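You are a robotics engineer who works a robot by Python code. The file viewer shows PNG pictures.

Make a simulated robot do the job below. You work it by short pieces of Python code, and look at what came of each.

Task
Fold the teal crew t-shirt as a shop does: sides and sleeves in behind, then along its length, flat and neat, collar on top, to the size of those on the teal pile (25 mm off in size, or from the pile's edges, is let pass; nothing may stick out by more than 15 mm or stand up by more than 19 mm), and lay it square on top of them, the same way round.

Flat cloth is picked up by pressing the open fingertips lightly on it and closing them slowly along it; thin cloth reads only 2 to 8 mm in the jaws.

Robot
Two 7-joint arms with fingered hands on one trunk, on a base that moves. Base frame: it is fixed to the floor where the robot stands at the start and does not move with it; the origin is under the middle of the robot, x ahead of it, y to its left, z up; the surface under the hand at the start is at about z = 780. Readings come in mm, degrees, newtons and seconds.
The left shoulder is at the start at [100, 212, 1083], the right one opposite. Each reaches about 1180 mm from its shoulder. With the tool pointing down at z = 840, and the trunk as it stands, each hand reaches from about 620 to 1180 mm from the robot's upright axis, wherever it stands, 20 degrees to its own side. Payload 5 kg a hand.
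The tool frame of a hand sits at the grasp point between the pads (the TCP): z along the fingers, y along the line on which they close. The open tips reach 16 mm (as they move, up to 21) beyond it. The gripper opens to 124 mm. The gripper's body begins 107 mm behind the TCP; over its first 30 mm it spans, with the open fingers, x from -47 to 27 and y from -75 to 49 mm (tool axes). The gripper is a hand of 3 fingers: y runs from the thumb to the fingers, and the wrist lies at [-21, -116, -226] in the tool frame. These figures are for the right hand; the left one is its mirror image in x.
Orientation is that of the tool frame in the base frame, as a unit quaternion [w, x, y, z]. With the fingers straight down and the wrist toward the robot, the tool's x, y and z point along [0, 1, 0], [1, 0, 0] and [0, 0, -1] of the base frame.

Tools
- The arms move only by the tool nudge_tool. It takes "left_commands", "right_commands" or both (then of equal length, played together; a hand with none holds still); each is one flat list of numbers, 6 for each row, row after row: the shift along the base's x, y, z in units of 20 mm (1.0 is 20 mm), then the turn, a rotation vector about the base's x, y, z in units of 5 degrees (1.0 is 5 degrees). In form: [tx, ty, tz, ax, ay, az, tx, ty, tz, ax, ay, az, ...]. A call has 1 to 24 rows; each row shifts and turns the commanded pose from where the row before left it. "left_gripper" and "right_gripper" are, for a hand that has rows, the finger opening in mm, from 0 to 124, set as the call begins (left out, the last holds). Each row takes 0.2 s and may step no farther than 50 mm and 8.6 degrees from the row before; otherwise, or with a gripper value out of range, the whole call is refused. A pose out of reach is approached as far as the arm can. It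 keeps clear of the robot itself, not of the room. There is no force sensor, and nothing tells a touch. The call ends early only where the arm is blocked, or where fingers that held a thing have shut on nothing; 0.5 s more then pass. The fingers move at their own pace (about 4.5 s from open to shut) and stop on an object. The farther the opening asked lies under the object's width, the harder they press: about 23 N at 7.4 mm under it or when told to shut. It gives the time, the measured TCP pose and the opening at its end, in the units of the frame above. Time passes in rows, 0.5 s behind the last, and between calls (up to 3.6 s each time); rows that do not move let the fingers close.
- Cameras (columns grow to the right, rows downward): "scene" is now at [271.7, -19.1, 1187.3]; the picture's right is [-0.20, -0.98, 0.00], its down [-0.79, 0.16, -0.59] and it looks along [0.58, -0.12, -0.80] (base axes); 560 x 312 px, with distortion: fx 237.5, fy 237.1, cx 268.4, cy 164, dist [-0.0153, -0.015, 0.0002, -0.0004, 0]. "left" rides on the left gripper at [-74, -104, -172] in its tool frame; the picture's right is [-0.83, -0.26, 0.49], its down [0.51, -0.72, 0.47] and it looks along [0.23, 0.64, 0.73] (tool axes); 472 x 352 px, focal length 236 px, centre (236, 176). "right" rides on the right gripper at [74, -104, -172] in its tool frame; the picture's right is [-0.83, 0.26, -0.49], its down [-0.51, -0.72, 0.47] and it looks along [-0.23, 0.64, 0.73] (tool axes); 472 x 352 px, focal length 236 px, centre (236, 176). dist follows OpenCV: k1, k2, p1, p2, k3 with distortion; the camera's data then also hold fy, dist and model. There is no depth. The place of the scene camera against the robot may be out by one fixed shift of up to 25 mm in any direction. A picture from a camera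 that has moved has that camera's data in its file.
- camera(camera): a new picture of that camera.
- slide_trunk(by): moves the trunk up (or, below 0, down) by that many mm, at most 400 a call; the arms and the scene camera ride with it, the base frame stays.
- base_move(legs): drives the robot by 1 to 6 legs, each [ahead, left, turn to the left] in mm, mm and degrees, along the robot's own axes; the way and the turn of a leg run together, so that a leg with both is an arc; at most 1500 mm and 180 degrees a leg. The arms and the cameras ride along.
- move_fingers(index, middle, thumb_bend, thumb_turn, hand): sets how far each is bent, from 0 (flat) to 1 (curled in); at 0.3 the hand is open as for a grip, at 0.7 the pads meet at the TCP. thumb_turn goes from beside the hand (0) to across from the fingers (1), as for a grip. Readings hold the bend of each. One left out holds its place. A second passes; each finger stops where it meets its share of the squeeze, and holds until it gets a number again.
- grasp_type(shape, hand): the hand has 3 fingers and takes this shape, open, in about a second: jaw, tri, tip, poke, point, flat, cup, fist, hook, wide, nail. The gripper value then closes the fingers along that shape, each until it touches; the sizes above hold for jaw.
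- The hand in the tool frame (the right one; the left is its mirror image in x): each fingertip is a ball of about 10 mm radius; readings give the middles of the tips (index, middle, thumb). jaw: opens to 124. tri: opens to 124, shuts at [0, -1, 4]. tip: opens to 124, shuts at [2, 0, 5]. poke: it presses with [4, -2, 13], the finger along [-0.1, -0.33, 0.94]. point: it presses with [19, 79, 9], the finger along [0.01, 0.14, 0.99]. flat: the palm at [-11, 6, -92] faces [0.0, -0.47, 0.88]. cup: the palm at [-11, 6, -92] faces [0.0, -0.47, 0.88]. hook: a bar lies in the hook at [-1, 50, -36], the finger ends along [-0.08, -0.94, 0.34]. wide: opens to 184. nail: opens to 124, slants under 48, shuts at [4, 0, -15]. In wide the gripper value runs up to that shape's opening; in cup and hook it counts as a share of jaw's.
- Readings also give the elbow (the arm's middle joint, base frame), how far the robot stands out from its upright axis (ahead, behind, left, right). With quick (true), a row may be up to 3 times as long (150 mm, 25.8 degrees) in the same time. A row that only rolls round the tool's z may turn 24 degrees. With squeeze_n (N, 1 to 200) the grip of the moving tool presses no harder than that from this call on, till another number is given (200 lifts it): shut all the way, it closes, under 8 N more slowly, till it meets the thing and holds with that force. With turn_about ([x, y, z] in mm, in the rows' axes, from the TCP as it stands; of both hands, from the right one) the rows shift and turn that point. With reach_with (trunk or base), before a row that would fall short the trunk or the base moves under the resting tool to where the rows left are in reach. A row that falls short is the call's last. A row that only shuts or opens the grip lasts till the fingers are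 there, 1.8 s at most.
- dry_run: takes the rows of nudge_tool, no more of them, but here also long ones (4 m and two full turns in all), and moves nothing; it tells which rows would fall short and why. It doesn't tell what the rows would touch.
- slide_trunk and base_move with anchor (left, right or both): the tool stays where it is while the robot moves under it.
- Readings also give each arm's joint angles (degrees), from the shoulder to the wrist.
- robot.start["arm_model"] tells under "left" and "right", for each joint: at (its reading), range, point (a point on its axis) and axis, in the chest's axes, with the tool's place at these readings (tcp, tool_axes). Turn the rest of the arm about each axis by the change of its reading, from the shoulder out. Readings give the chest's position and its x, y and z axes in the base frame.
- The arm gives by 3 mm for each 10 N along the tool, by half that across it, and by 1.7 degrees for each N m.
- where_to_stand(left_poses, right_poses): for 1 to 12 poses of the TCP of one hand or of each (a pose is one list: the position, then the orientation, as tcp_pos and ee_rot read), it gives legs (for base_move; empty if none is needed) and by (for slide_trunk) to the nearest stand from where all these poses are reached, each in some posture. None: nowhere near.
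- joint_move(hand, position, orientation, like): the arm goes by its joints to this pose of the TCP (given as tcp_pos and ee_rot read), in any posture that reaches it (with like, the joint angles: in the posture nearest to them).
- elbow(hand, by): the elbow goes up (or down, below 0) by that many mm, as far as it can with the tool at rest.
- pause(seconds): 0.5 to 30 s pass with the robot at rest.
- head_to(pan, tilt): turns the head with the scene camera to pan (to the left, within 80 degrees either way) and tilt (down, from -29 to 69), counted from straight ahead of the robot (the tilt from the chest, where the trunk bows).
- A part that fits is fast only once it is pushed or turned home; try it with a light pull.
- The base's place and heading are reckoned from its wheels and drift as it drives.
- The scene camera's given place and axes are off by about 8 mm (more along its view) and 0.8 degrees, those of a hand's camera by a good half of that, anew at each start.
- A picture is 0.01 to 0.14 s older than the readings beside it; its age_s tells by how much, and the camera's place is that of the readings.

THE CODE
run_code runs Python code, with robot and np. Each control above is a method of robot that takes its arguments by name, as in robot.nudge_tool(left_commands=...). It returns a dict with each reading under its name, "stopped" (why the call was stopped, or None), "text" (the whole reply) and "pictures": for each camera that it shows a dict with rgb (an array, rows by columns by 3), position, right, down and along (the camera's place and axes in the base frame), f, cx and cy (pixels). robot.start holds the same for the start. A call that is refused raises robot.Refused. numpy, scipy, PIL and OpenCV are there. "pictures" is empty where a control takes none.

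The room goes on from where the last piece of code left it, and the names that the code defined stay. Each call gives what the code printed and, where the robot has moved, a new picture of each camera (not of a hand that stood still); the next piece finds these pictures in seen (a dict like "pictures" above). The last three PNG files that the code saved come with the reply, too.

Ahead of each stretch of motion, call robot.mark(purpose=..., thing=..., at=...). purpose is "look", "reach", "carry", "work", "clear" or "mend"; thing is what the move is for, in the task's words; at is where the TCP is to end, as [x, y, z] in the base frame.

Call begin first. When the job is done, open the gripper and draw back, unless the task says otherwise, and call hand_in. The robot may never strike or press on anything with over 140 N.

Request:
begin()

```text
The code runs in /workdir/runs/start0.
t: 0.0
left_tcp_pos: [827.9, 160.0, 1091.5]
left_ee_rot: [0.002, 0.708, 0.706, 0.002]
left_grip_width: 123.8
left_shape: jaw
left_bend: [0.3, 0.3, 0.3, 0.97]
left_fingertips: [[-9.3, 70.7, 4.1], [16.0, 70.0, 5.3], [0.4, -73.1, 1.4]]
left_joint angles: [126.7, 40.3, -61.2, 98.6, 63.3, -96.3, 49.5]
left_elbow: [485.0, 496.8, 1102.0]
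right_tcp_pos: [643.3, -332.1, 1064.3]
right_ee_rot: [-0.001, 0.706, 0.708, 0.004]
right_grip_width: 123.8
right_shape: jaw
right_bend: [0.3, 0.3, 0.3, 0.97]
right_fingertips: [[9.4, 71.2, 4.1], [-16.4, 72.2, 5.4], [-0.7, -72.1, 1.5]]
right_joint angles: [110.2, 69.0, -41.3, 124.1, -105.1, 96.8, -133.5]
right_elbow: [292.9, -650.0, 1055.1]
trunk travel left (down, up): [-271.0, 292.0]
robot x, y, heading: [-0.9, -0.3, -0.2]
stands out: [920.0, 300.0, 590.0, 740.0]
chest position: [83.6, 0.1, 1094.5]
chest axes: [[0.8055, 0.0, -0.5926], [0.0, 1.0, 0.0], [0.5926, 0.0, 0.8055]]
head pan, tilt: [-11.6, 53.5]
at 0 s; pictures: scene, right, left
```

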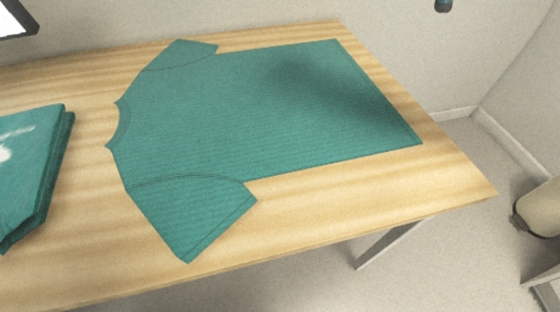

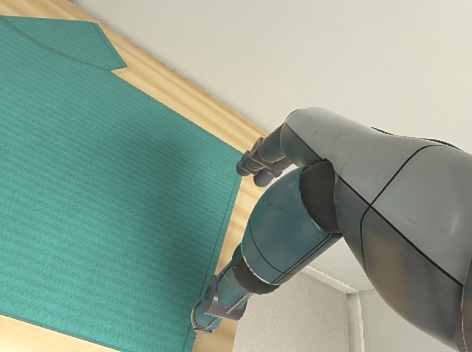

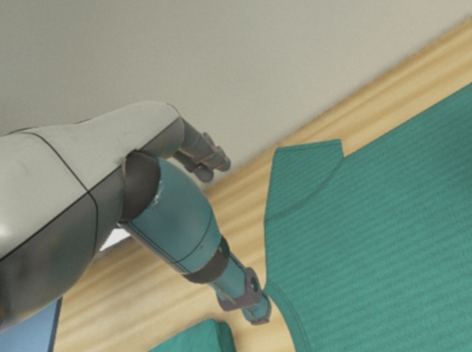

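```python
import numpy as np, cv2, json
from PIL import Image
S=robot.start
print([k for k in S.keys()])
print(S['pictures'].keys())
for k,p in S['pictures'].items():
    print(k,{a:(b if a!='rgb' else b.shape) for a,b in p.items()})
print(json.dumps(S['arm_model'],default=lambda o:o.tolist())[:4000])
def up(p,name,s=3):
    im=Image.fromarray(p['rgb']); im=im.resize((im.width*s,im.height*s),Image.BICUBIC); im.save(name)
up(S['pictures']['scene'],'s.png')
```

```text
['stopped', 'text', 't', 'left_tcp_pos', 'left_ee_rot', 'left_grip_width', 'left_shape', 'left_bend', 'left_fingertips', 'left_joint angles', 'left_elbow', 'right_tcp_pos', 'right_ee_rot', 'right_grip_width', 'right_shape', 'right_bend', 'right_fingertips', 'right_joint angles', 'right_elbow', 'trunk travel left (down, up)', 'robot x, y, heading', 'stands out', 'chest position', 'chest axes', 'head pan, tilt', 'pictures', 'arm_model']
dict_keys(['scene', 'right', 'left'])
scene {'position': array([ 271.7,  -19.1, 1187.3]), 'right': array([-0.2012, -0.9795,  0.    ]), 'down': array([-0.7878,  0.1618, -0.5944]), 'along': array([ 0.5822, -0.1196, -0.8042]), 'f': 237.5, 'cx': 268.4, 'cy': 164.0, 'fy': 237.1, 'dist': array([-0.0153, -0.015 ,  0.0002, -0.0004,  0.    ]), 'model': 'radial', 'age_s': 0.036, 'rgb': (312, 560, 3)}
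right {'position': array([ 537.9, -259.4, 1235.4]), 'right': array([ 0.263 , -0.8322,  0.4881]), 'down': array([-0.7178, -0.5068, -0.4773]), 'along': array([ 0.6446, -0.2248, -0.7307]), 'f': 236.2, 'cx': 236.0, 'cy': 176.0, 'age_s': 0.042, 'rgb': (352, 472, 3)}
left {'position': array([ 722.4,   87.2, 1263.3]), 'right': array([-0.2623, -0.829 , -0.4939]), 'down': array([-0.7174,  0.5099, -0.4748]), 'along': array([ 0.6455,  0.2299, -0.7284]), 'f': 236.2, 'cx': 236.0, 'cy': 176.0, 'age_s': 0.021, 'rgb': (352, 472, 3)}
{"left": {"at": [126.7, 40.26, -61.24, 98.57, 63.34, -96.33, 49.51], "range": [[-66.0, 170.0], [-23.0, 147.0], [-147.0, 147.0], [2.0, 144.0], [-164.0, 164.0], [-115.0, 115.0], [-172.0, 172.0]], "point": [[20.0, 127.9, 0.0], [20.0, 211.7, 0.0], [107.8, 304.5, 65.5], [318.7, 496.9, 244.2], [351.7, 409.2, 355.9], [373.9, 181.6, 550.5], [426.6, 181.5, 535.1]], "axis": [[0.0, -1.0, 0.0], [-0.5976, 0.0, 0.8018], [-0.6118, -0.6463, -0.4561], [0.7732, -0.3671, -0.5171], [-0.0737, 0.7578, -0.6483], [-0.2159, -0.6468, -0.7315], [-0.9596, 0.0019, 0.2815]], "slides": [false, false, false, false, false, false, false], "tcp": [601.3, 159.9, 438.7], "tool_axes": [[0.0028, 1.0, 0.0026], [0.8023, -0.0038, 0.5969], [0.5969, 0.0005, -0.8023]]}, "right": {"at": [110.24, 69.03, -41.28, 124.12, -105.09, 96.79, -133.46], "range": [[-66.0, 170.0], [-23.0, 147.0], [-147.0, 147.0], [2.0, 144.0], [-164.0, 164.0], [-115.0, 115.0], [-172.0, 172.0]], "point": [[20.0, -128.0, 0.0], [20.0, -211.7, 0.0], [68.2, -345.8, 17.8], [192.0, -650.0, 92.2], [219.0, -571.3, 212.0], [241.5, -355.4, 419.4], [294.3, -355.0, 403.8]], "axis": [[0.0, -1.0, 0.0], [0.3459, 0.0, -0.9383], [0.3358, -0.9338, 0.1238], [-0.8866, -0.269, 0.3762], [0.0749, 0.7192, 0.6907], [-0.2099, 0.6885, -0.6942], [0.9592, 0.0073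, -0.2827]], "slides": [false, false, false, false, false, false, false], "tcp": [468.7, -332.2, 307.4], "tool_axes": [[-0.0067, 1.0, 0.003], [0.803, 0.0036, 0.5959], [0.5959, 0.0064, -0.803]]}}
at 0 s; pictures: s.png
```

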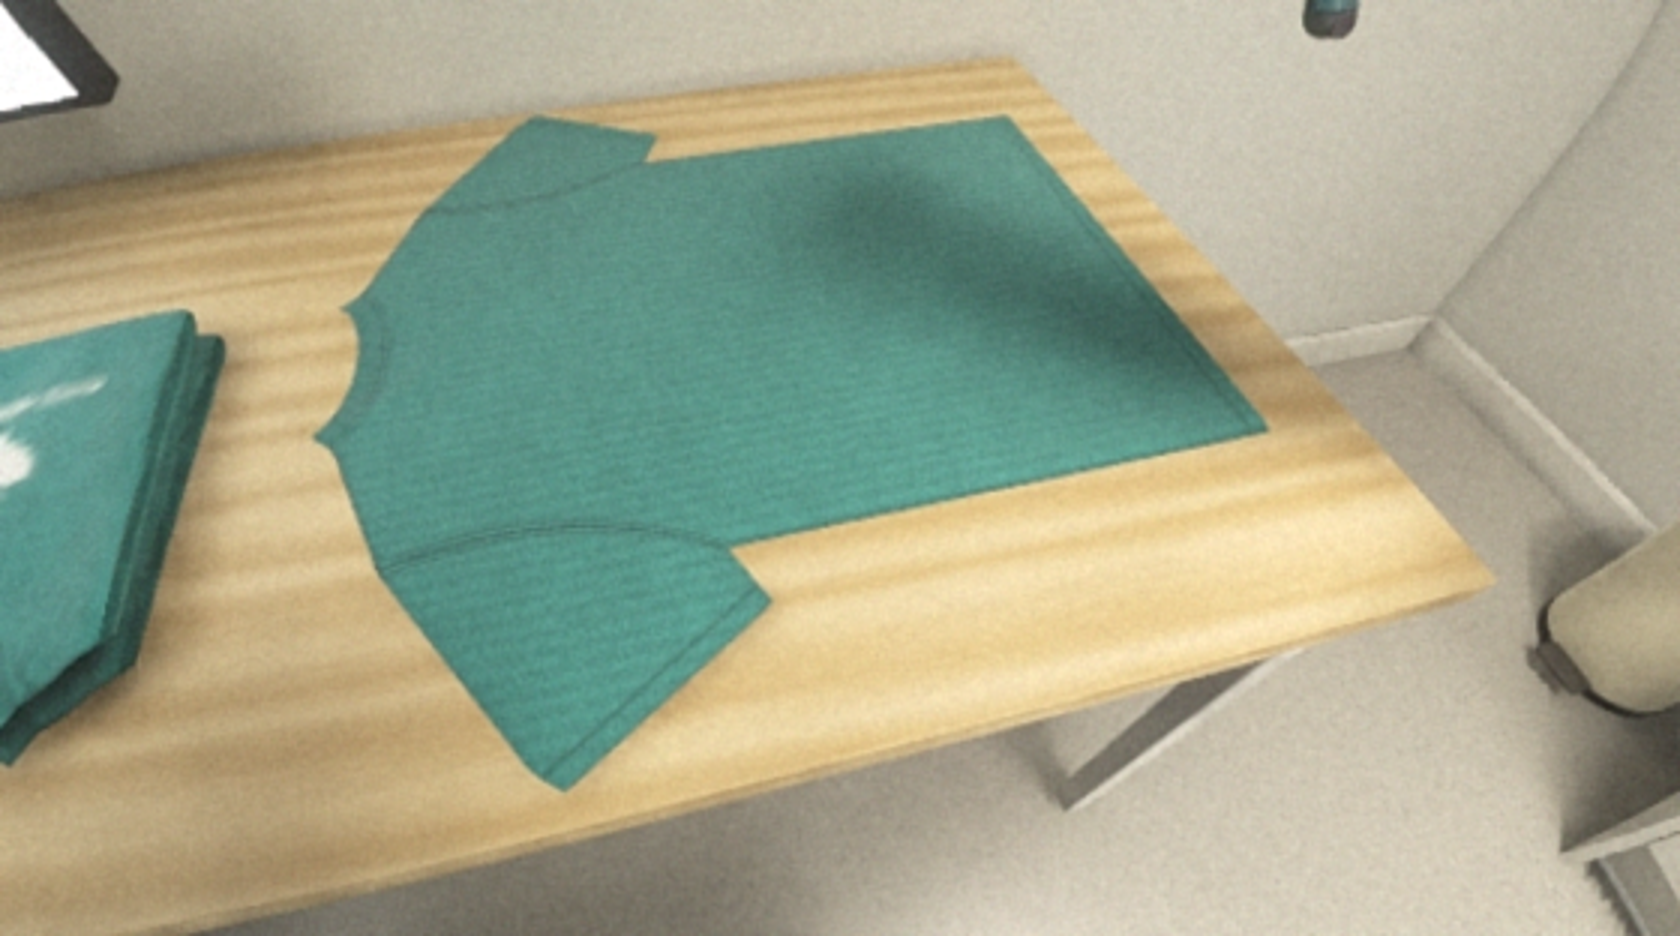

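```python
def proj(p,P):
    P=np.atleast_2d(np.array(P,float)); d=P-p['position']
    z=d@p['along']; x=d@p['right']/z; y=d@p['down']/z
    if 'dist' in p:
        k1,k2,p1,p2,k3=p['dist']; r2=x*x+y*y; rad=1+k1*r2+k2*r2**2+k3*r2**3
        bad=r2>2.6
        x,y=x*rad+2*p1*x*y+p2*(r2+2*x*x), y*rad+p1*(r2+2*y*y)+2*p2*x*y
        x=np.where(bad,1e3,x)
    u=p['cx']+p['f']*x; v=p['cy']+p.get('fy',p['f'])*y
    u=np.where(z>0,u,-1e4)
    return np.stack([u,v],1)
def ray(p,u,v):
    if 'dist' in p:
        K=np.array([[p['f'],0,p['cx']],[0,p['fy'],p['cy']],[0,0,1]])
        x,y=cv2.undistortPointsIter(np.array([[[u,v]]],float),K,np.array(p['dist']),None,None,(3,50,1e-8))[0,0]
    else: x=(u-p['cx'])/p['f']; y=(v-p['cy'])/p['f']
    d=p['along']+x*p['right']+y*p['down']; return d/np.linalg.norm(d)
def hit(p,u,v,z=780):
    d=ray(p,u,v); return p['position']+d*(z-p['position'][2])/d[2]
def ortho(p,name=None,z=780,xr=(300,1150),yr=(-700,700),s=1.0,grid=100):
    xs=np.arange(xr[1],xr[0],-1/s); ys=np.arange(yr[1],yr[0],-1/s)
    X,Y=np.meshgrid(xs,ys,indexing='ij')
    uv=proj(p,np.stack([X.ravel(),Y.ravel(),np.full(X.size,z)],1)).astype(np.float32)
    im=cv2.remap(np.ascontiguousarray(p['rgb']),uv[:,0].reshape(X.shape),uv[:,1].reshape(X.shape),cv2.INTER_CUBIC)
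    if grid:
        o=im.copy()
        for x in range(int(np.ceil(xr[0]/grid))*grid,xr[1],grid):
            r=int(round((xr[1]-x)*s)); cv2.line(o,(0,r),(o.shape[1],r),(255,0,0),1)
        for y in range(int(np.ceil(yr[0]/grid))*grid,yr[1],grid):
            c=int(round((yr[1]-y)*s)); cv2.line(o,(c,0),(c,o.shape[0]),(255,0,0),1)
        im=cv2.addWeighted(im,0.7,o,0.3,0)
        for x in range(int(np.ceil(xr[0]/grid))*grid,xr[1],grid):
            cv2.putText(im,str(x),(2,int((xr[1]-x)*s)-2),0,0.45,(255,0,255),1)
        for y in range(int(np.ceil(yr[0]/grid))*grid,yr[1],grid):
            cv2.putText(im,str(y),(int((yr[1]-y)*s)+2,12),0,0.45,(255,0,255),1)
    if name: Image.fromarray(im).save(name)
    return im
P0=S['pictures']
ortho(P0['scene'],'o0.png')
robot.mark(purpose='look',thing='teal pile',at=list(S['left_tcp_pos']))
r=robot.head_to(pan=25,tilt=53.5)
print(r['text'])
r=robot.camera(camera='scene'); p1=r['pictures']['scene']
up(p1,'s.png'); ortho(p1,'o1.png',yr=(-500,900))
```

```text
t: 1.4
left_tcp_pos: [827.9, 160.0, 1091.5]
left_ee_rot: [0.002, 0.708, 0.706, 0.002]
left_grip_width: 123.8
left_shape: jaw
left_bend: [0.3, 0.3, 0.3, 0.97]
left_fingertips: [[-9.3, 70.7, 4.1], [16.0, 70.0, 5.3], [0.4, -73.1, 1.4]]
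left_joint angles: [126.7, 40.3, -61.2, 98.6, 63.3, -96.3, 49.5]
left_elbow: [485.0, 496.8, 1102.0]
right_tcp_pos: [643.3, -332.1, 1064.3]
right_ee_rot: [-0.001, 0.706, 0.708, 0.004]
right_grip_width: 123.8
right_shape: jaw
right_bend: [0.3, 0.3, 0.3, 0.97]
right_fingertips: [[9.4, 71.2, 4.1], [-16.4, 72.2, 5.4], [-0.7, -72.1, 1.5]]
right_joint angles: [110.2, 69.0, -41.3, 124.1, -105.1, 96.8, -133.5]
right_elbow: [292.9, -650.0, 1055.1]
trunk travel left (down, up): [-271.0, 292.0]
robot x, y, heading: [-0.9, -0.3, -0.2]
stands out: [920.0, 300.0, 590.0, 740.0]
chest position: [83.6, 0.1, 1094.5]
chest axes: [[0.8055, 0.0, -0.5925], [0.0, 1.0, 0.0], [0.5925, 0.0, 0.8055]]
head pan, tilt: [24.9, 53.5]
at 1 s; pictures: scene, o0.png, s.png, o1.png
```

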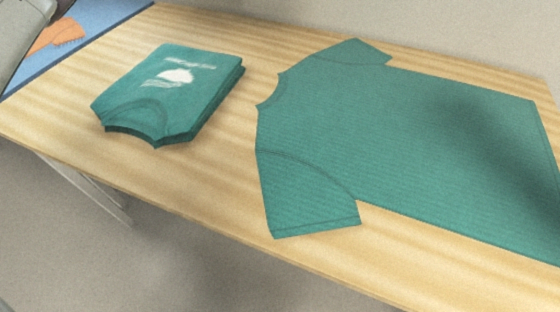

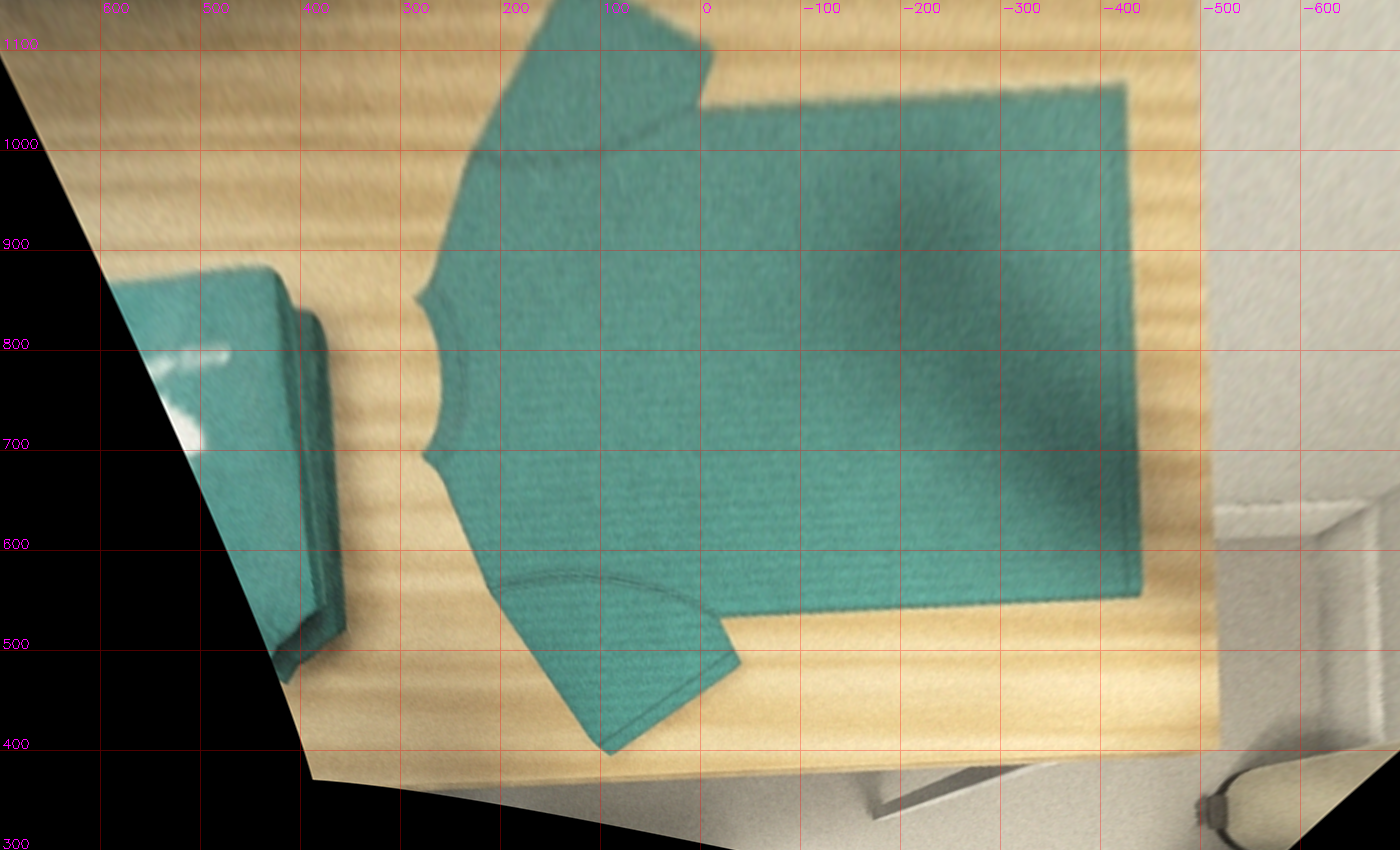

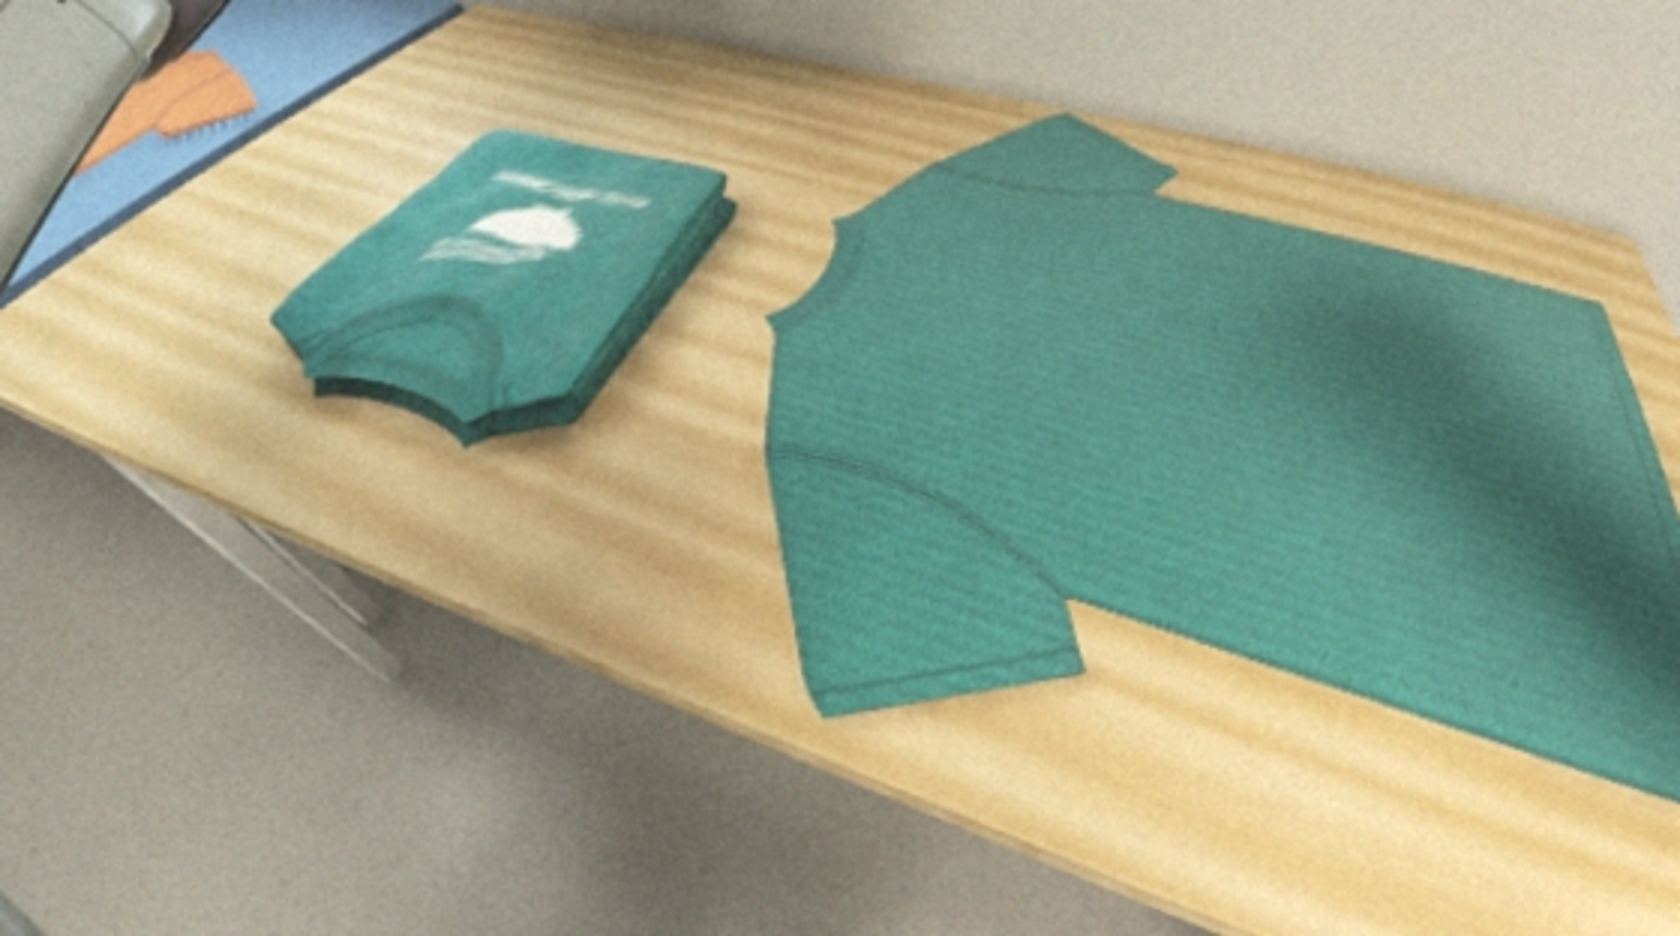

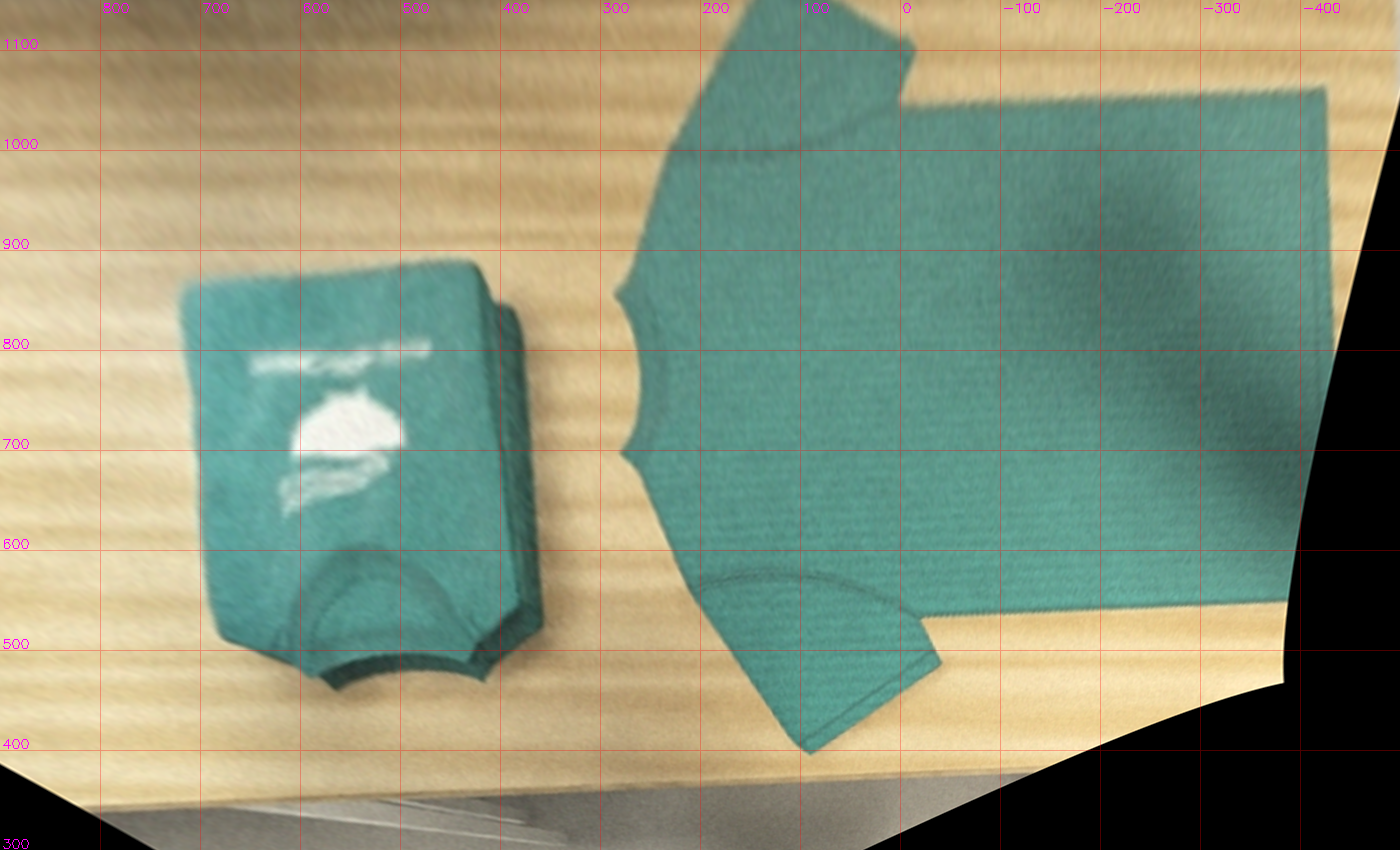

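```python
robot.mark(purpose='look',thing='teal pile and the sign behind it',at=list(S['left_tcp_pos']))
r=robot.head_to(pan=38,tilt=35)
r=robot.camera(camera='scene'); p2=r['pictures']['scene']
up(p2,'s.png'); 
up(P0['left'],'l.png'); up(P0['right'],'r.png')
```

```text
at 3 s; pictures: scene, s.png, l.png, r.png
```

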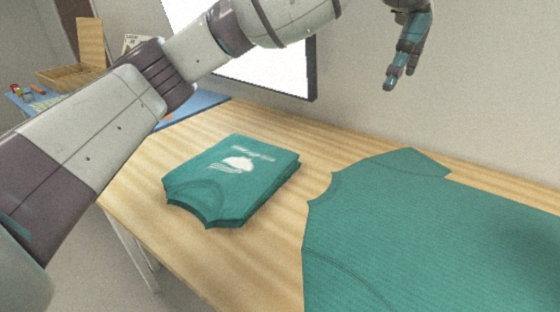

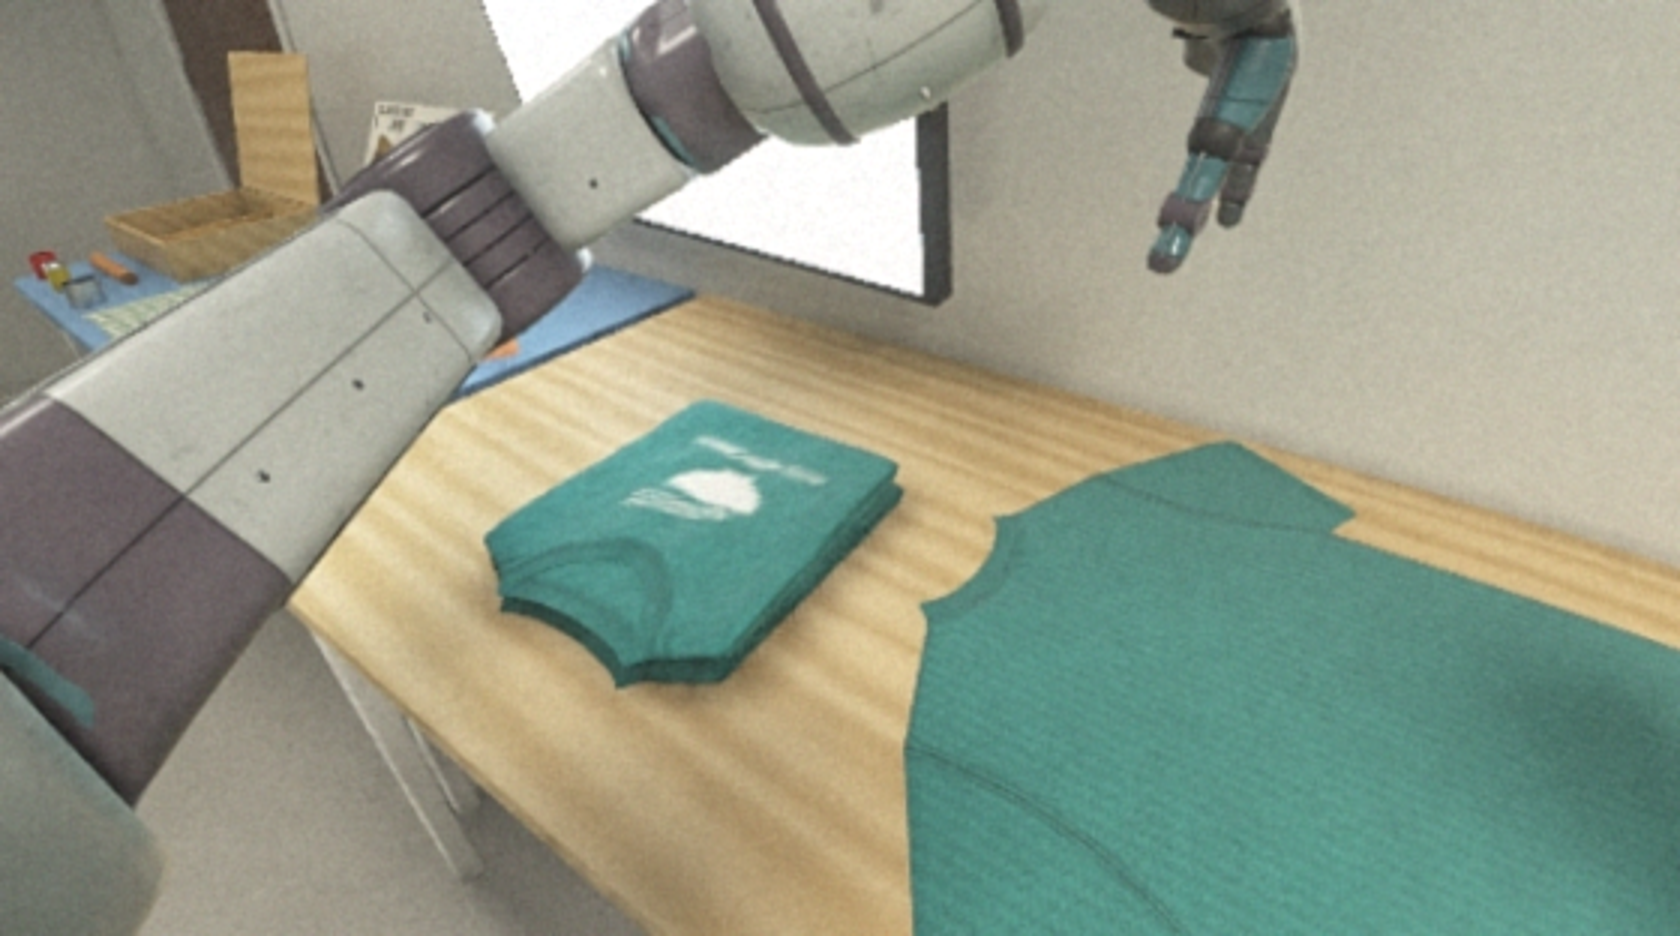

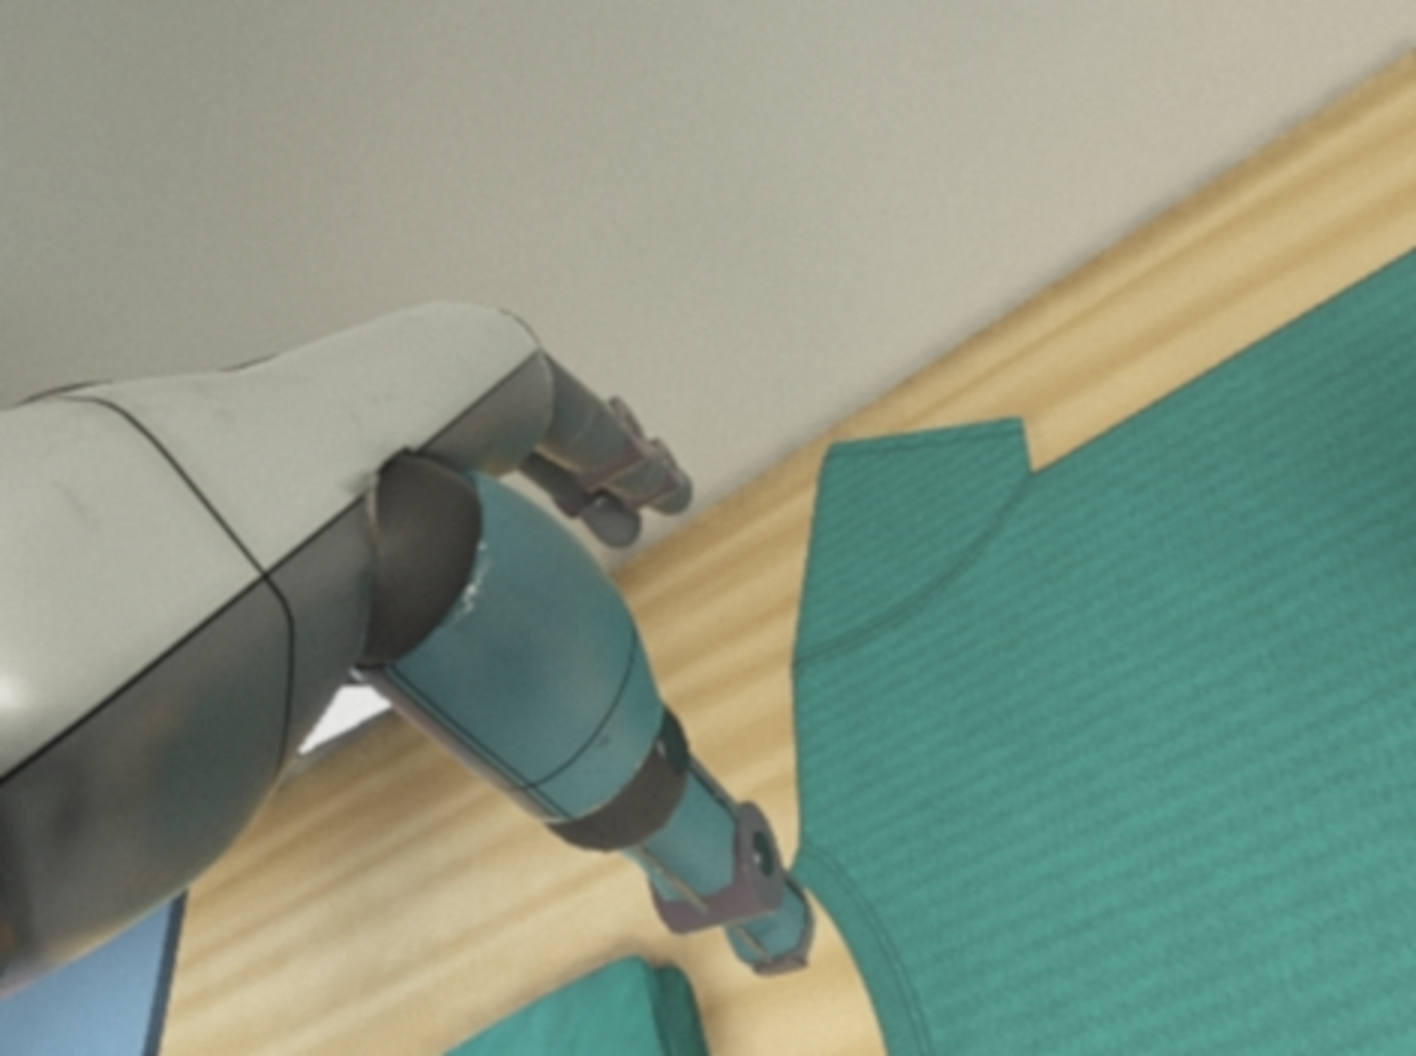

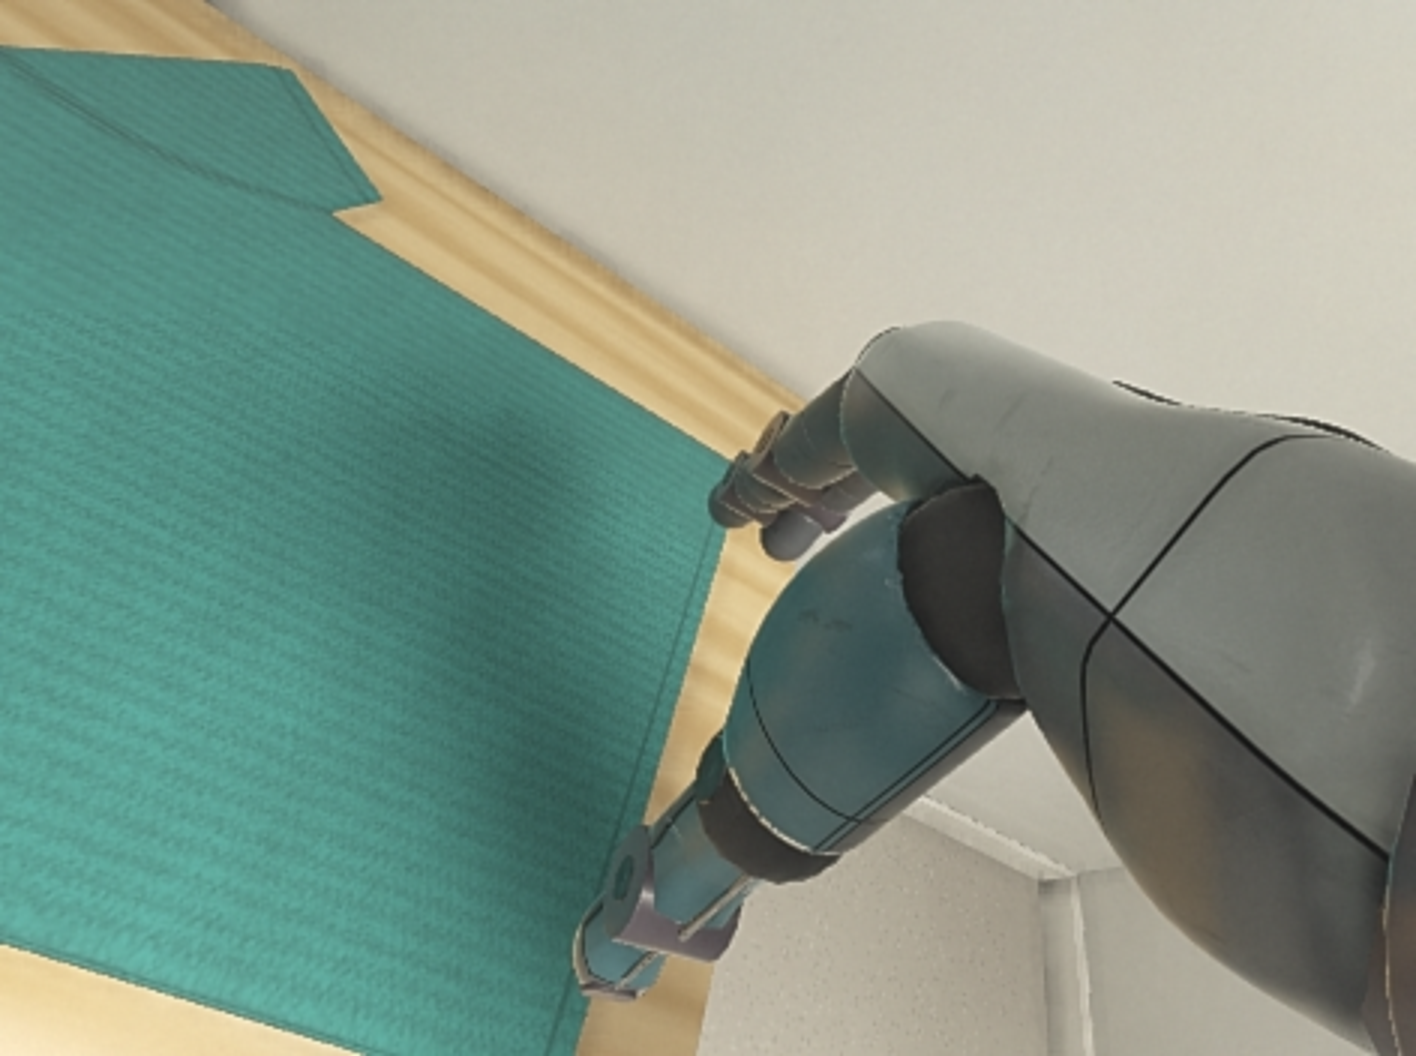

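```python
def pt(p,u3,v3,z=780,s=3): return hit(p,(u3+0.5)/s-0.5,(v3+0.5)/s-0.5,z)
obs={
 's0':(P0['scene'],{'hemN':(1268,430),'hemF':(1006,115),'pitN':(731,547),'pitF':(646,163),'cuffN':(772,600),'cuffF':(658,135),'tipN':(565,793),'tipF':(535,116),'neckN':(314,437),'neckF':(341,308),'shN':(379,573),'shF':(425,211),'tabN':(1497,579),'tabF':(1013,58)}),
 's1':(p1,{'hemF':(1605,303),'pitN':(1068,599),'pitF':(1157,194),'cuffN':(1086,672),'cuffF':(1178,171),'tipN':(823,717),'tipF':(1067,112),'neckN':(766,318),'neckF':(832,220),'shN':(766,455),'shF':(930,167),'tabF':(1632,240),'tabLF':(467,6)}),
 'L':(P0['left'],{'pitF':(1032,473),'cuffF':(1021,417),'tipF':(830,443),'shF':(792,664)}),
 'R':(P0['right'],{'pitF':(331,212),'cuffF':(384,200),'tipF':(293,69),'hemF':(730,459)}),
}
for k,(p,o) in obs.items():
    print(k,{n:np.round(pt(p,*uv)[:2]).tolist() for n,uv in o.items()})
ortho(P0['left'],'l.png',xr=(400,1300),yr=(-500,900)); ortho(P0['right'],'r.png',xr=(400,1300),yr=(-700,700));
ortho(P0['scene'],'o0.png',xr=(300,1300),yr=(-700,700));
```

```text
s0 {'hemN': [554.0, -440.0], 'hemF': [1066.0, -424.0], 'pitN': [532.0, -21.0], 'pitF': [1041.0, 1.0], 'cuffN': [487.0, -41.0], 'cuffF': [1100.0, -16.0], 'tipN': [394.0, 90.0], 'tipF': [1177.0, 123.0], 'neckN': [694.0, 278.0], 'neckF': [852.0, 285.0], 'shN': [559.0, 210.0], 'shF': [996.0, 229.0], 'tabN': [403.0, -520.0], 'tabF': [1214.0, -492.0]}
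s1 {'hemF': [1065.0, -429.0], 'pitN': [532.0, -21.0], 'pitF': [1046.0, -2.0], 'cuffN': [487.0, -42.0], 'cuffF': [1104.0, -16.0], 'tipN': [396.0, 90.0], 'tipF': [1184.0, 123.0], 'neckN': [695.0, 279.0], 'neckF': [856.0, 286.0], 'shN': [557.0, 209.0], 'shF': [993.0, 231.0], 'tabF': [1215.0, -491.0], 'tabLF': [1147.0, 1010.0]}
L {'pitF': [1030.0, -12.0], 'cuffF': [1079.0, -33.0], 'tipF': [1163.0, 104.0], 'shF': [986.0, 214.0]}
R {'pitF': [1021.0, 2.0], 'cuffF': [1071.0, -16.0], 'tipF': [1153.0, 122.0], 'hemF': [1030.0, -395.0]}
at 3 s; pictures: l.png, r.png, o0.png
```

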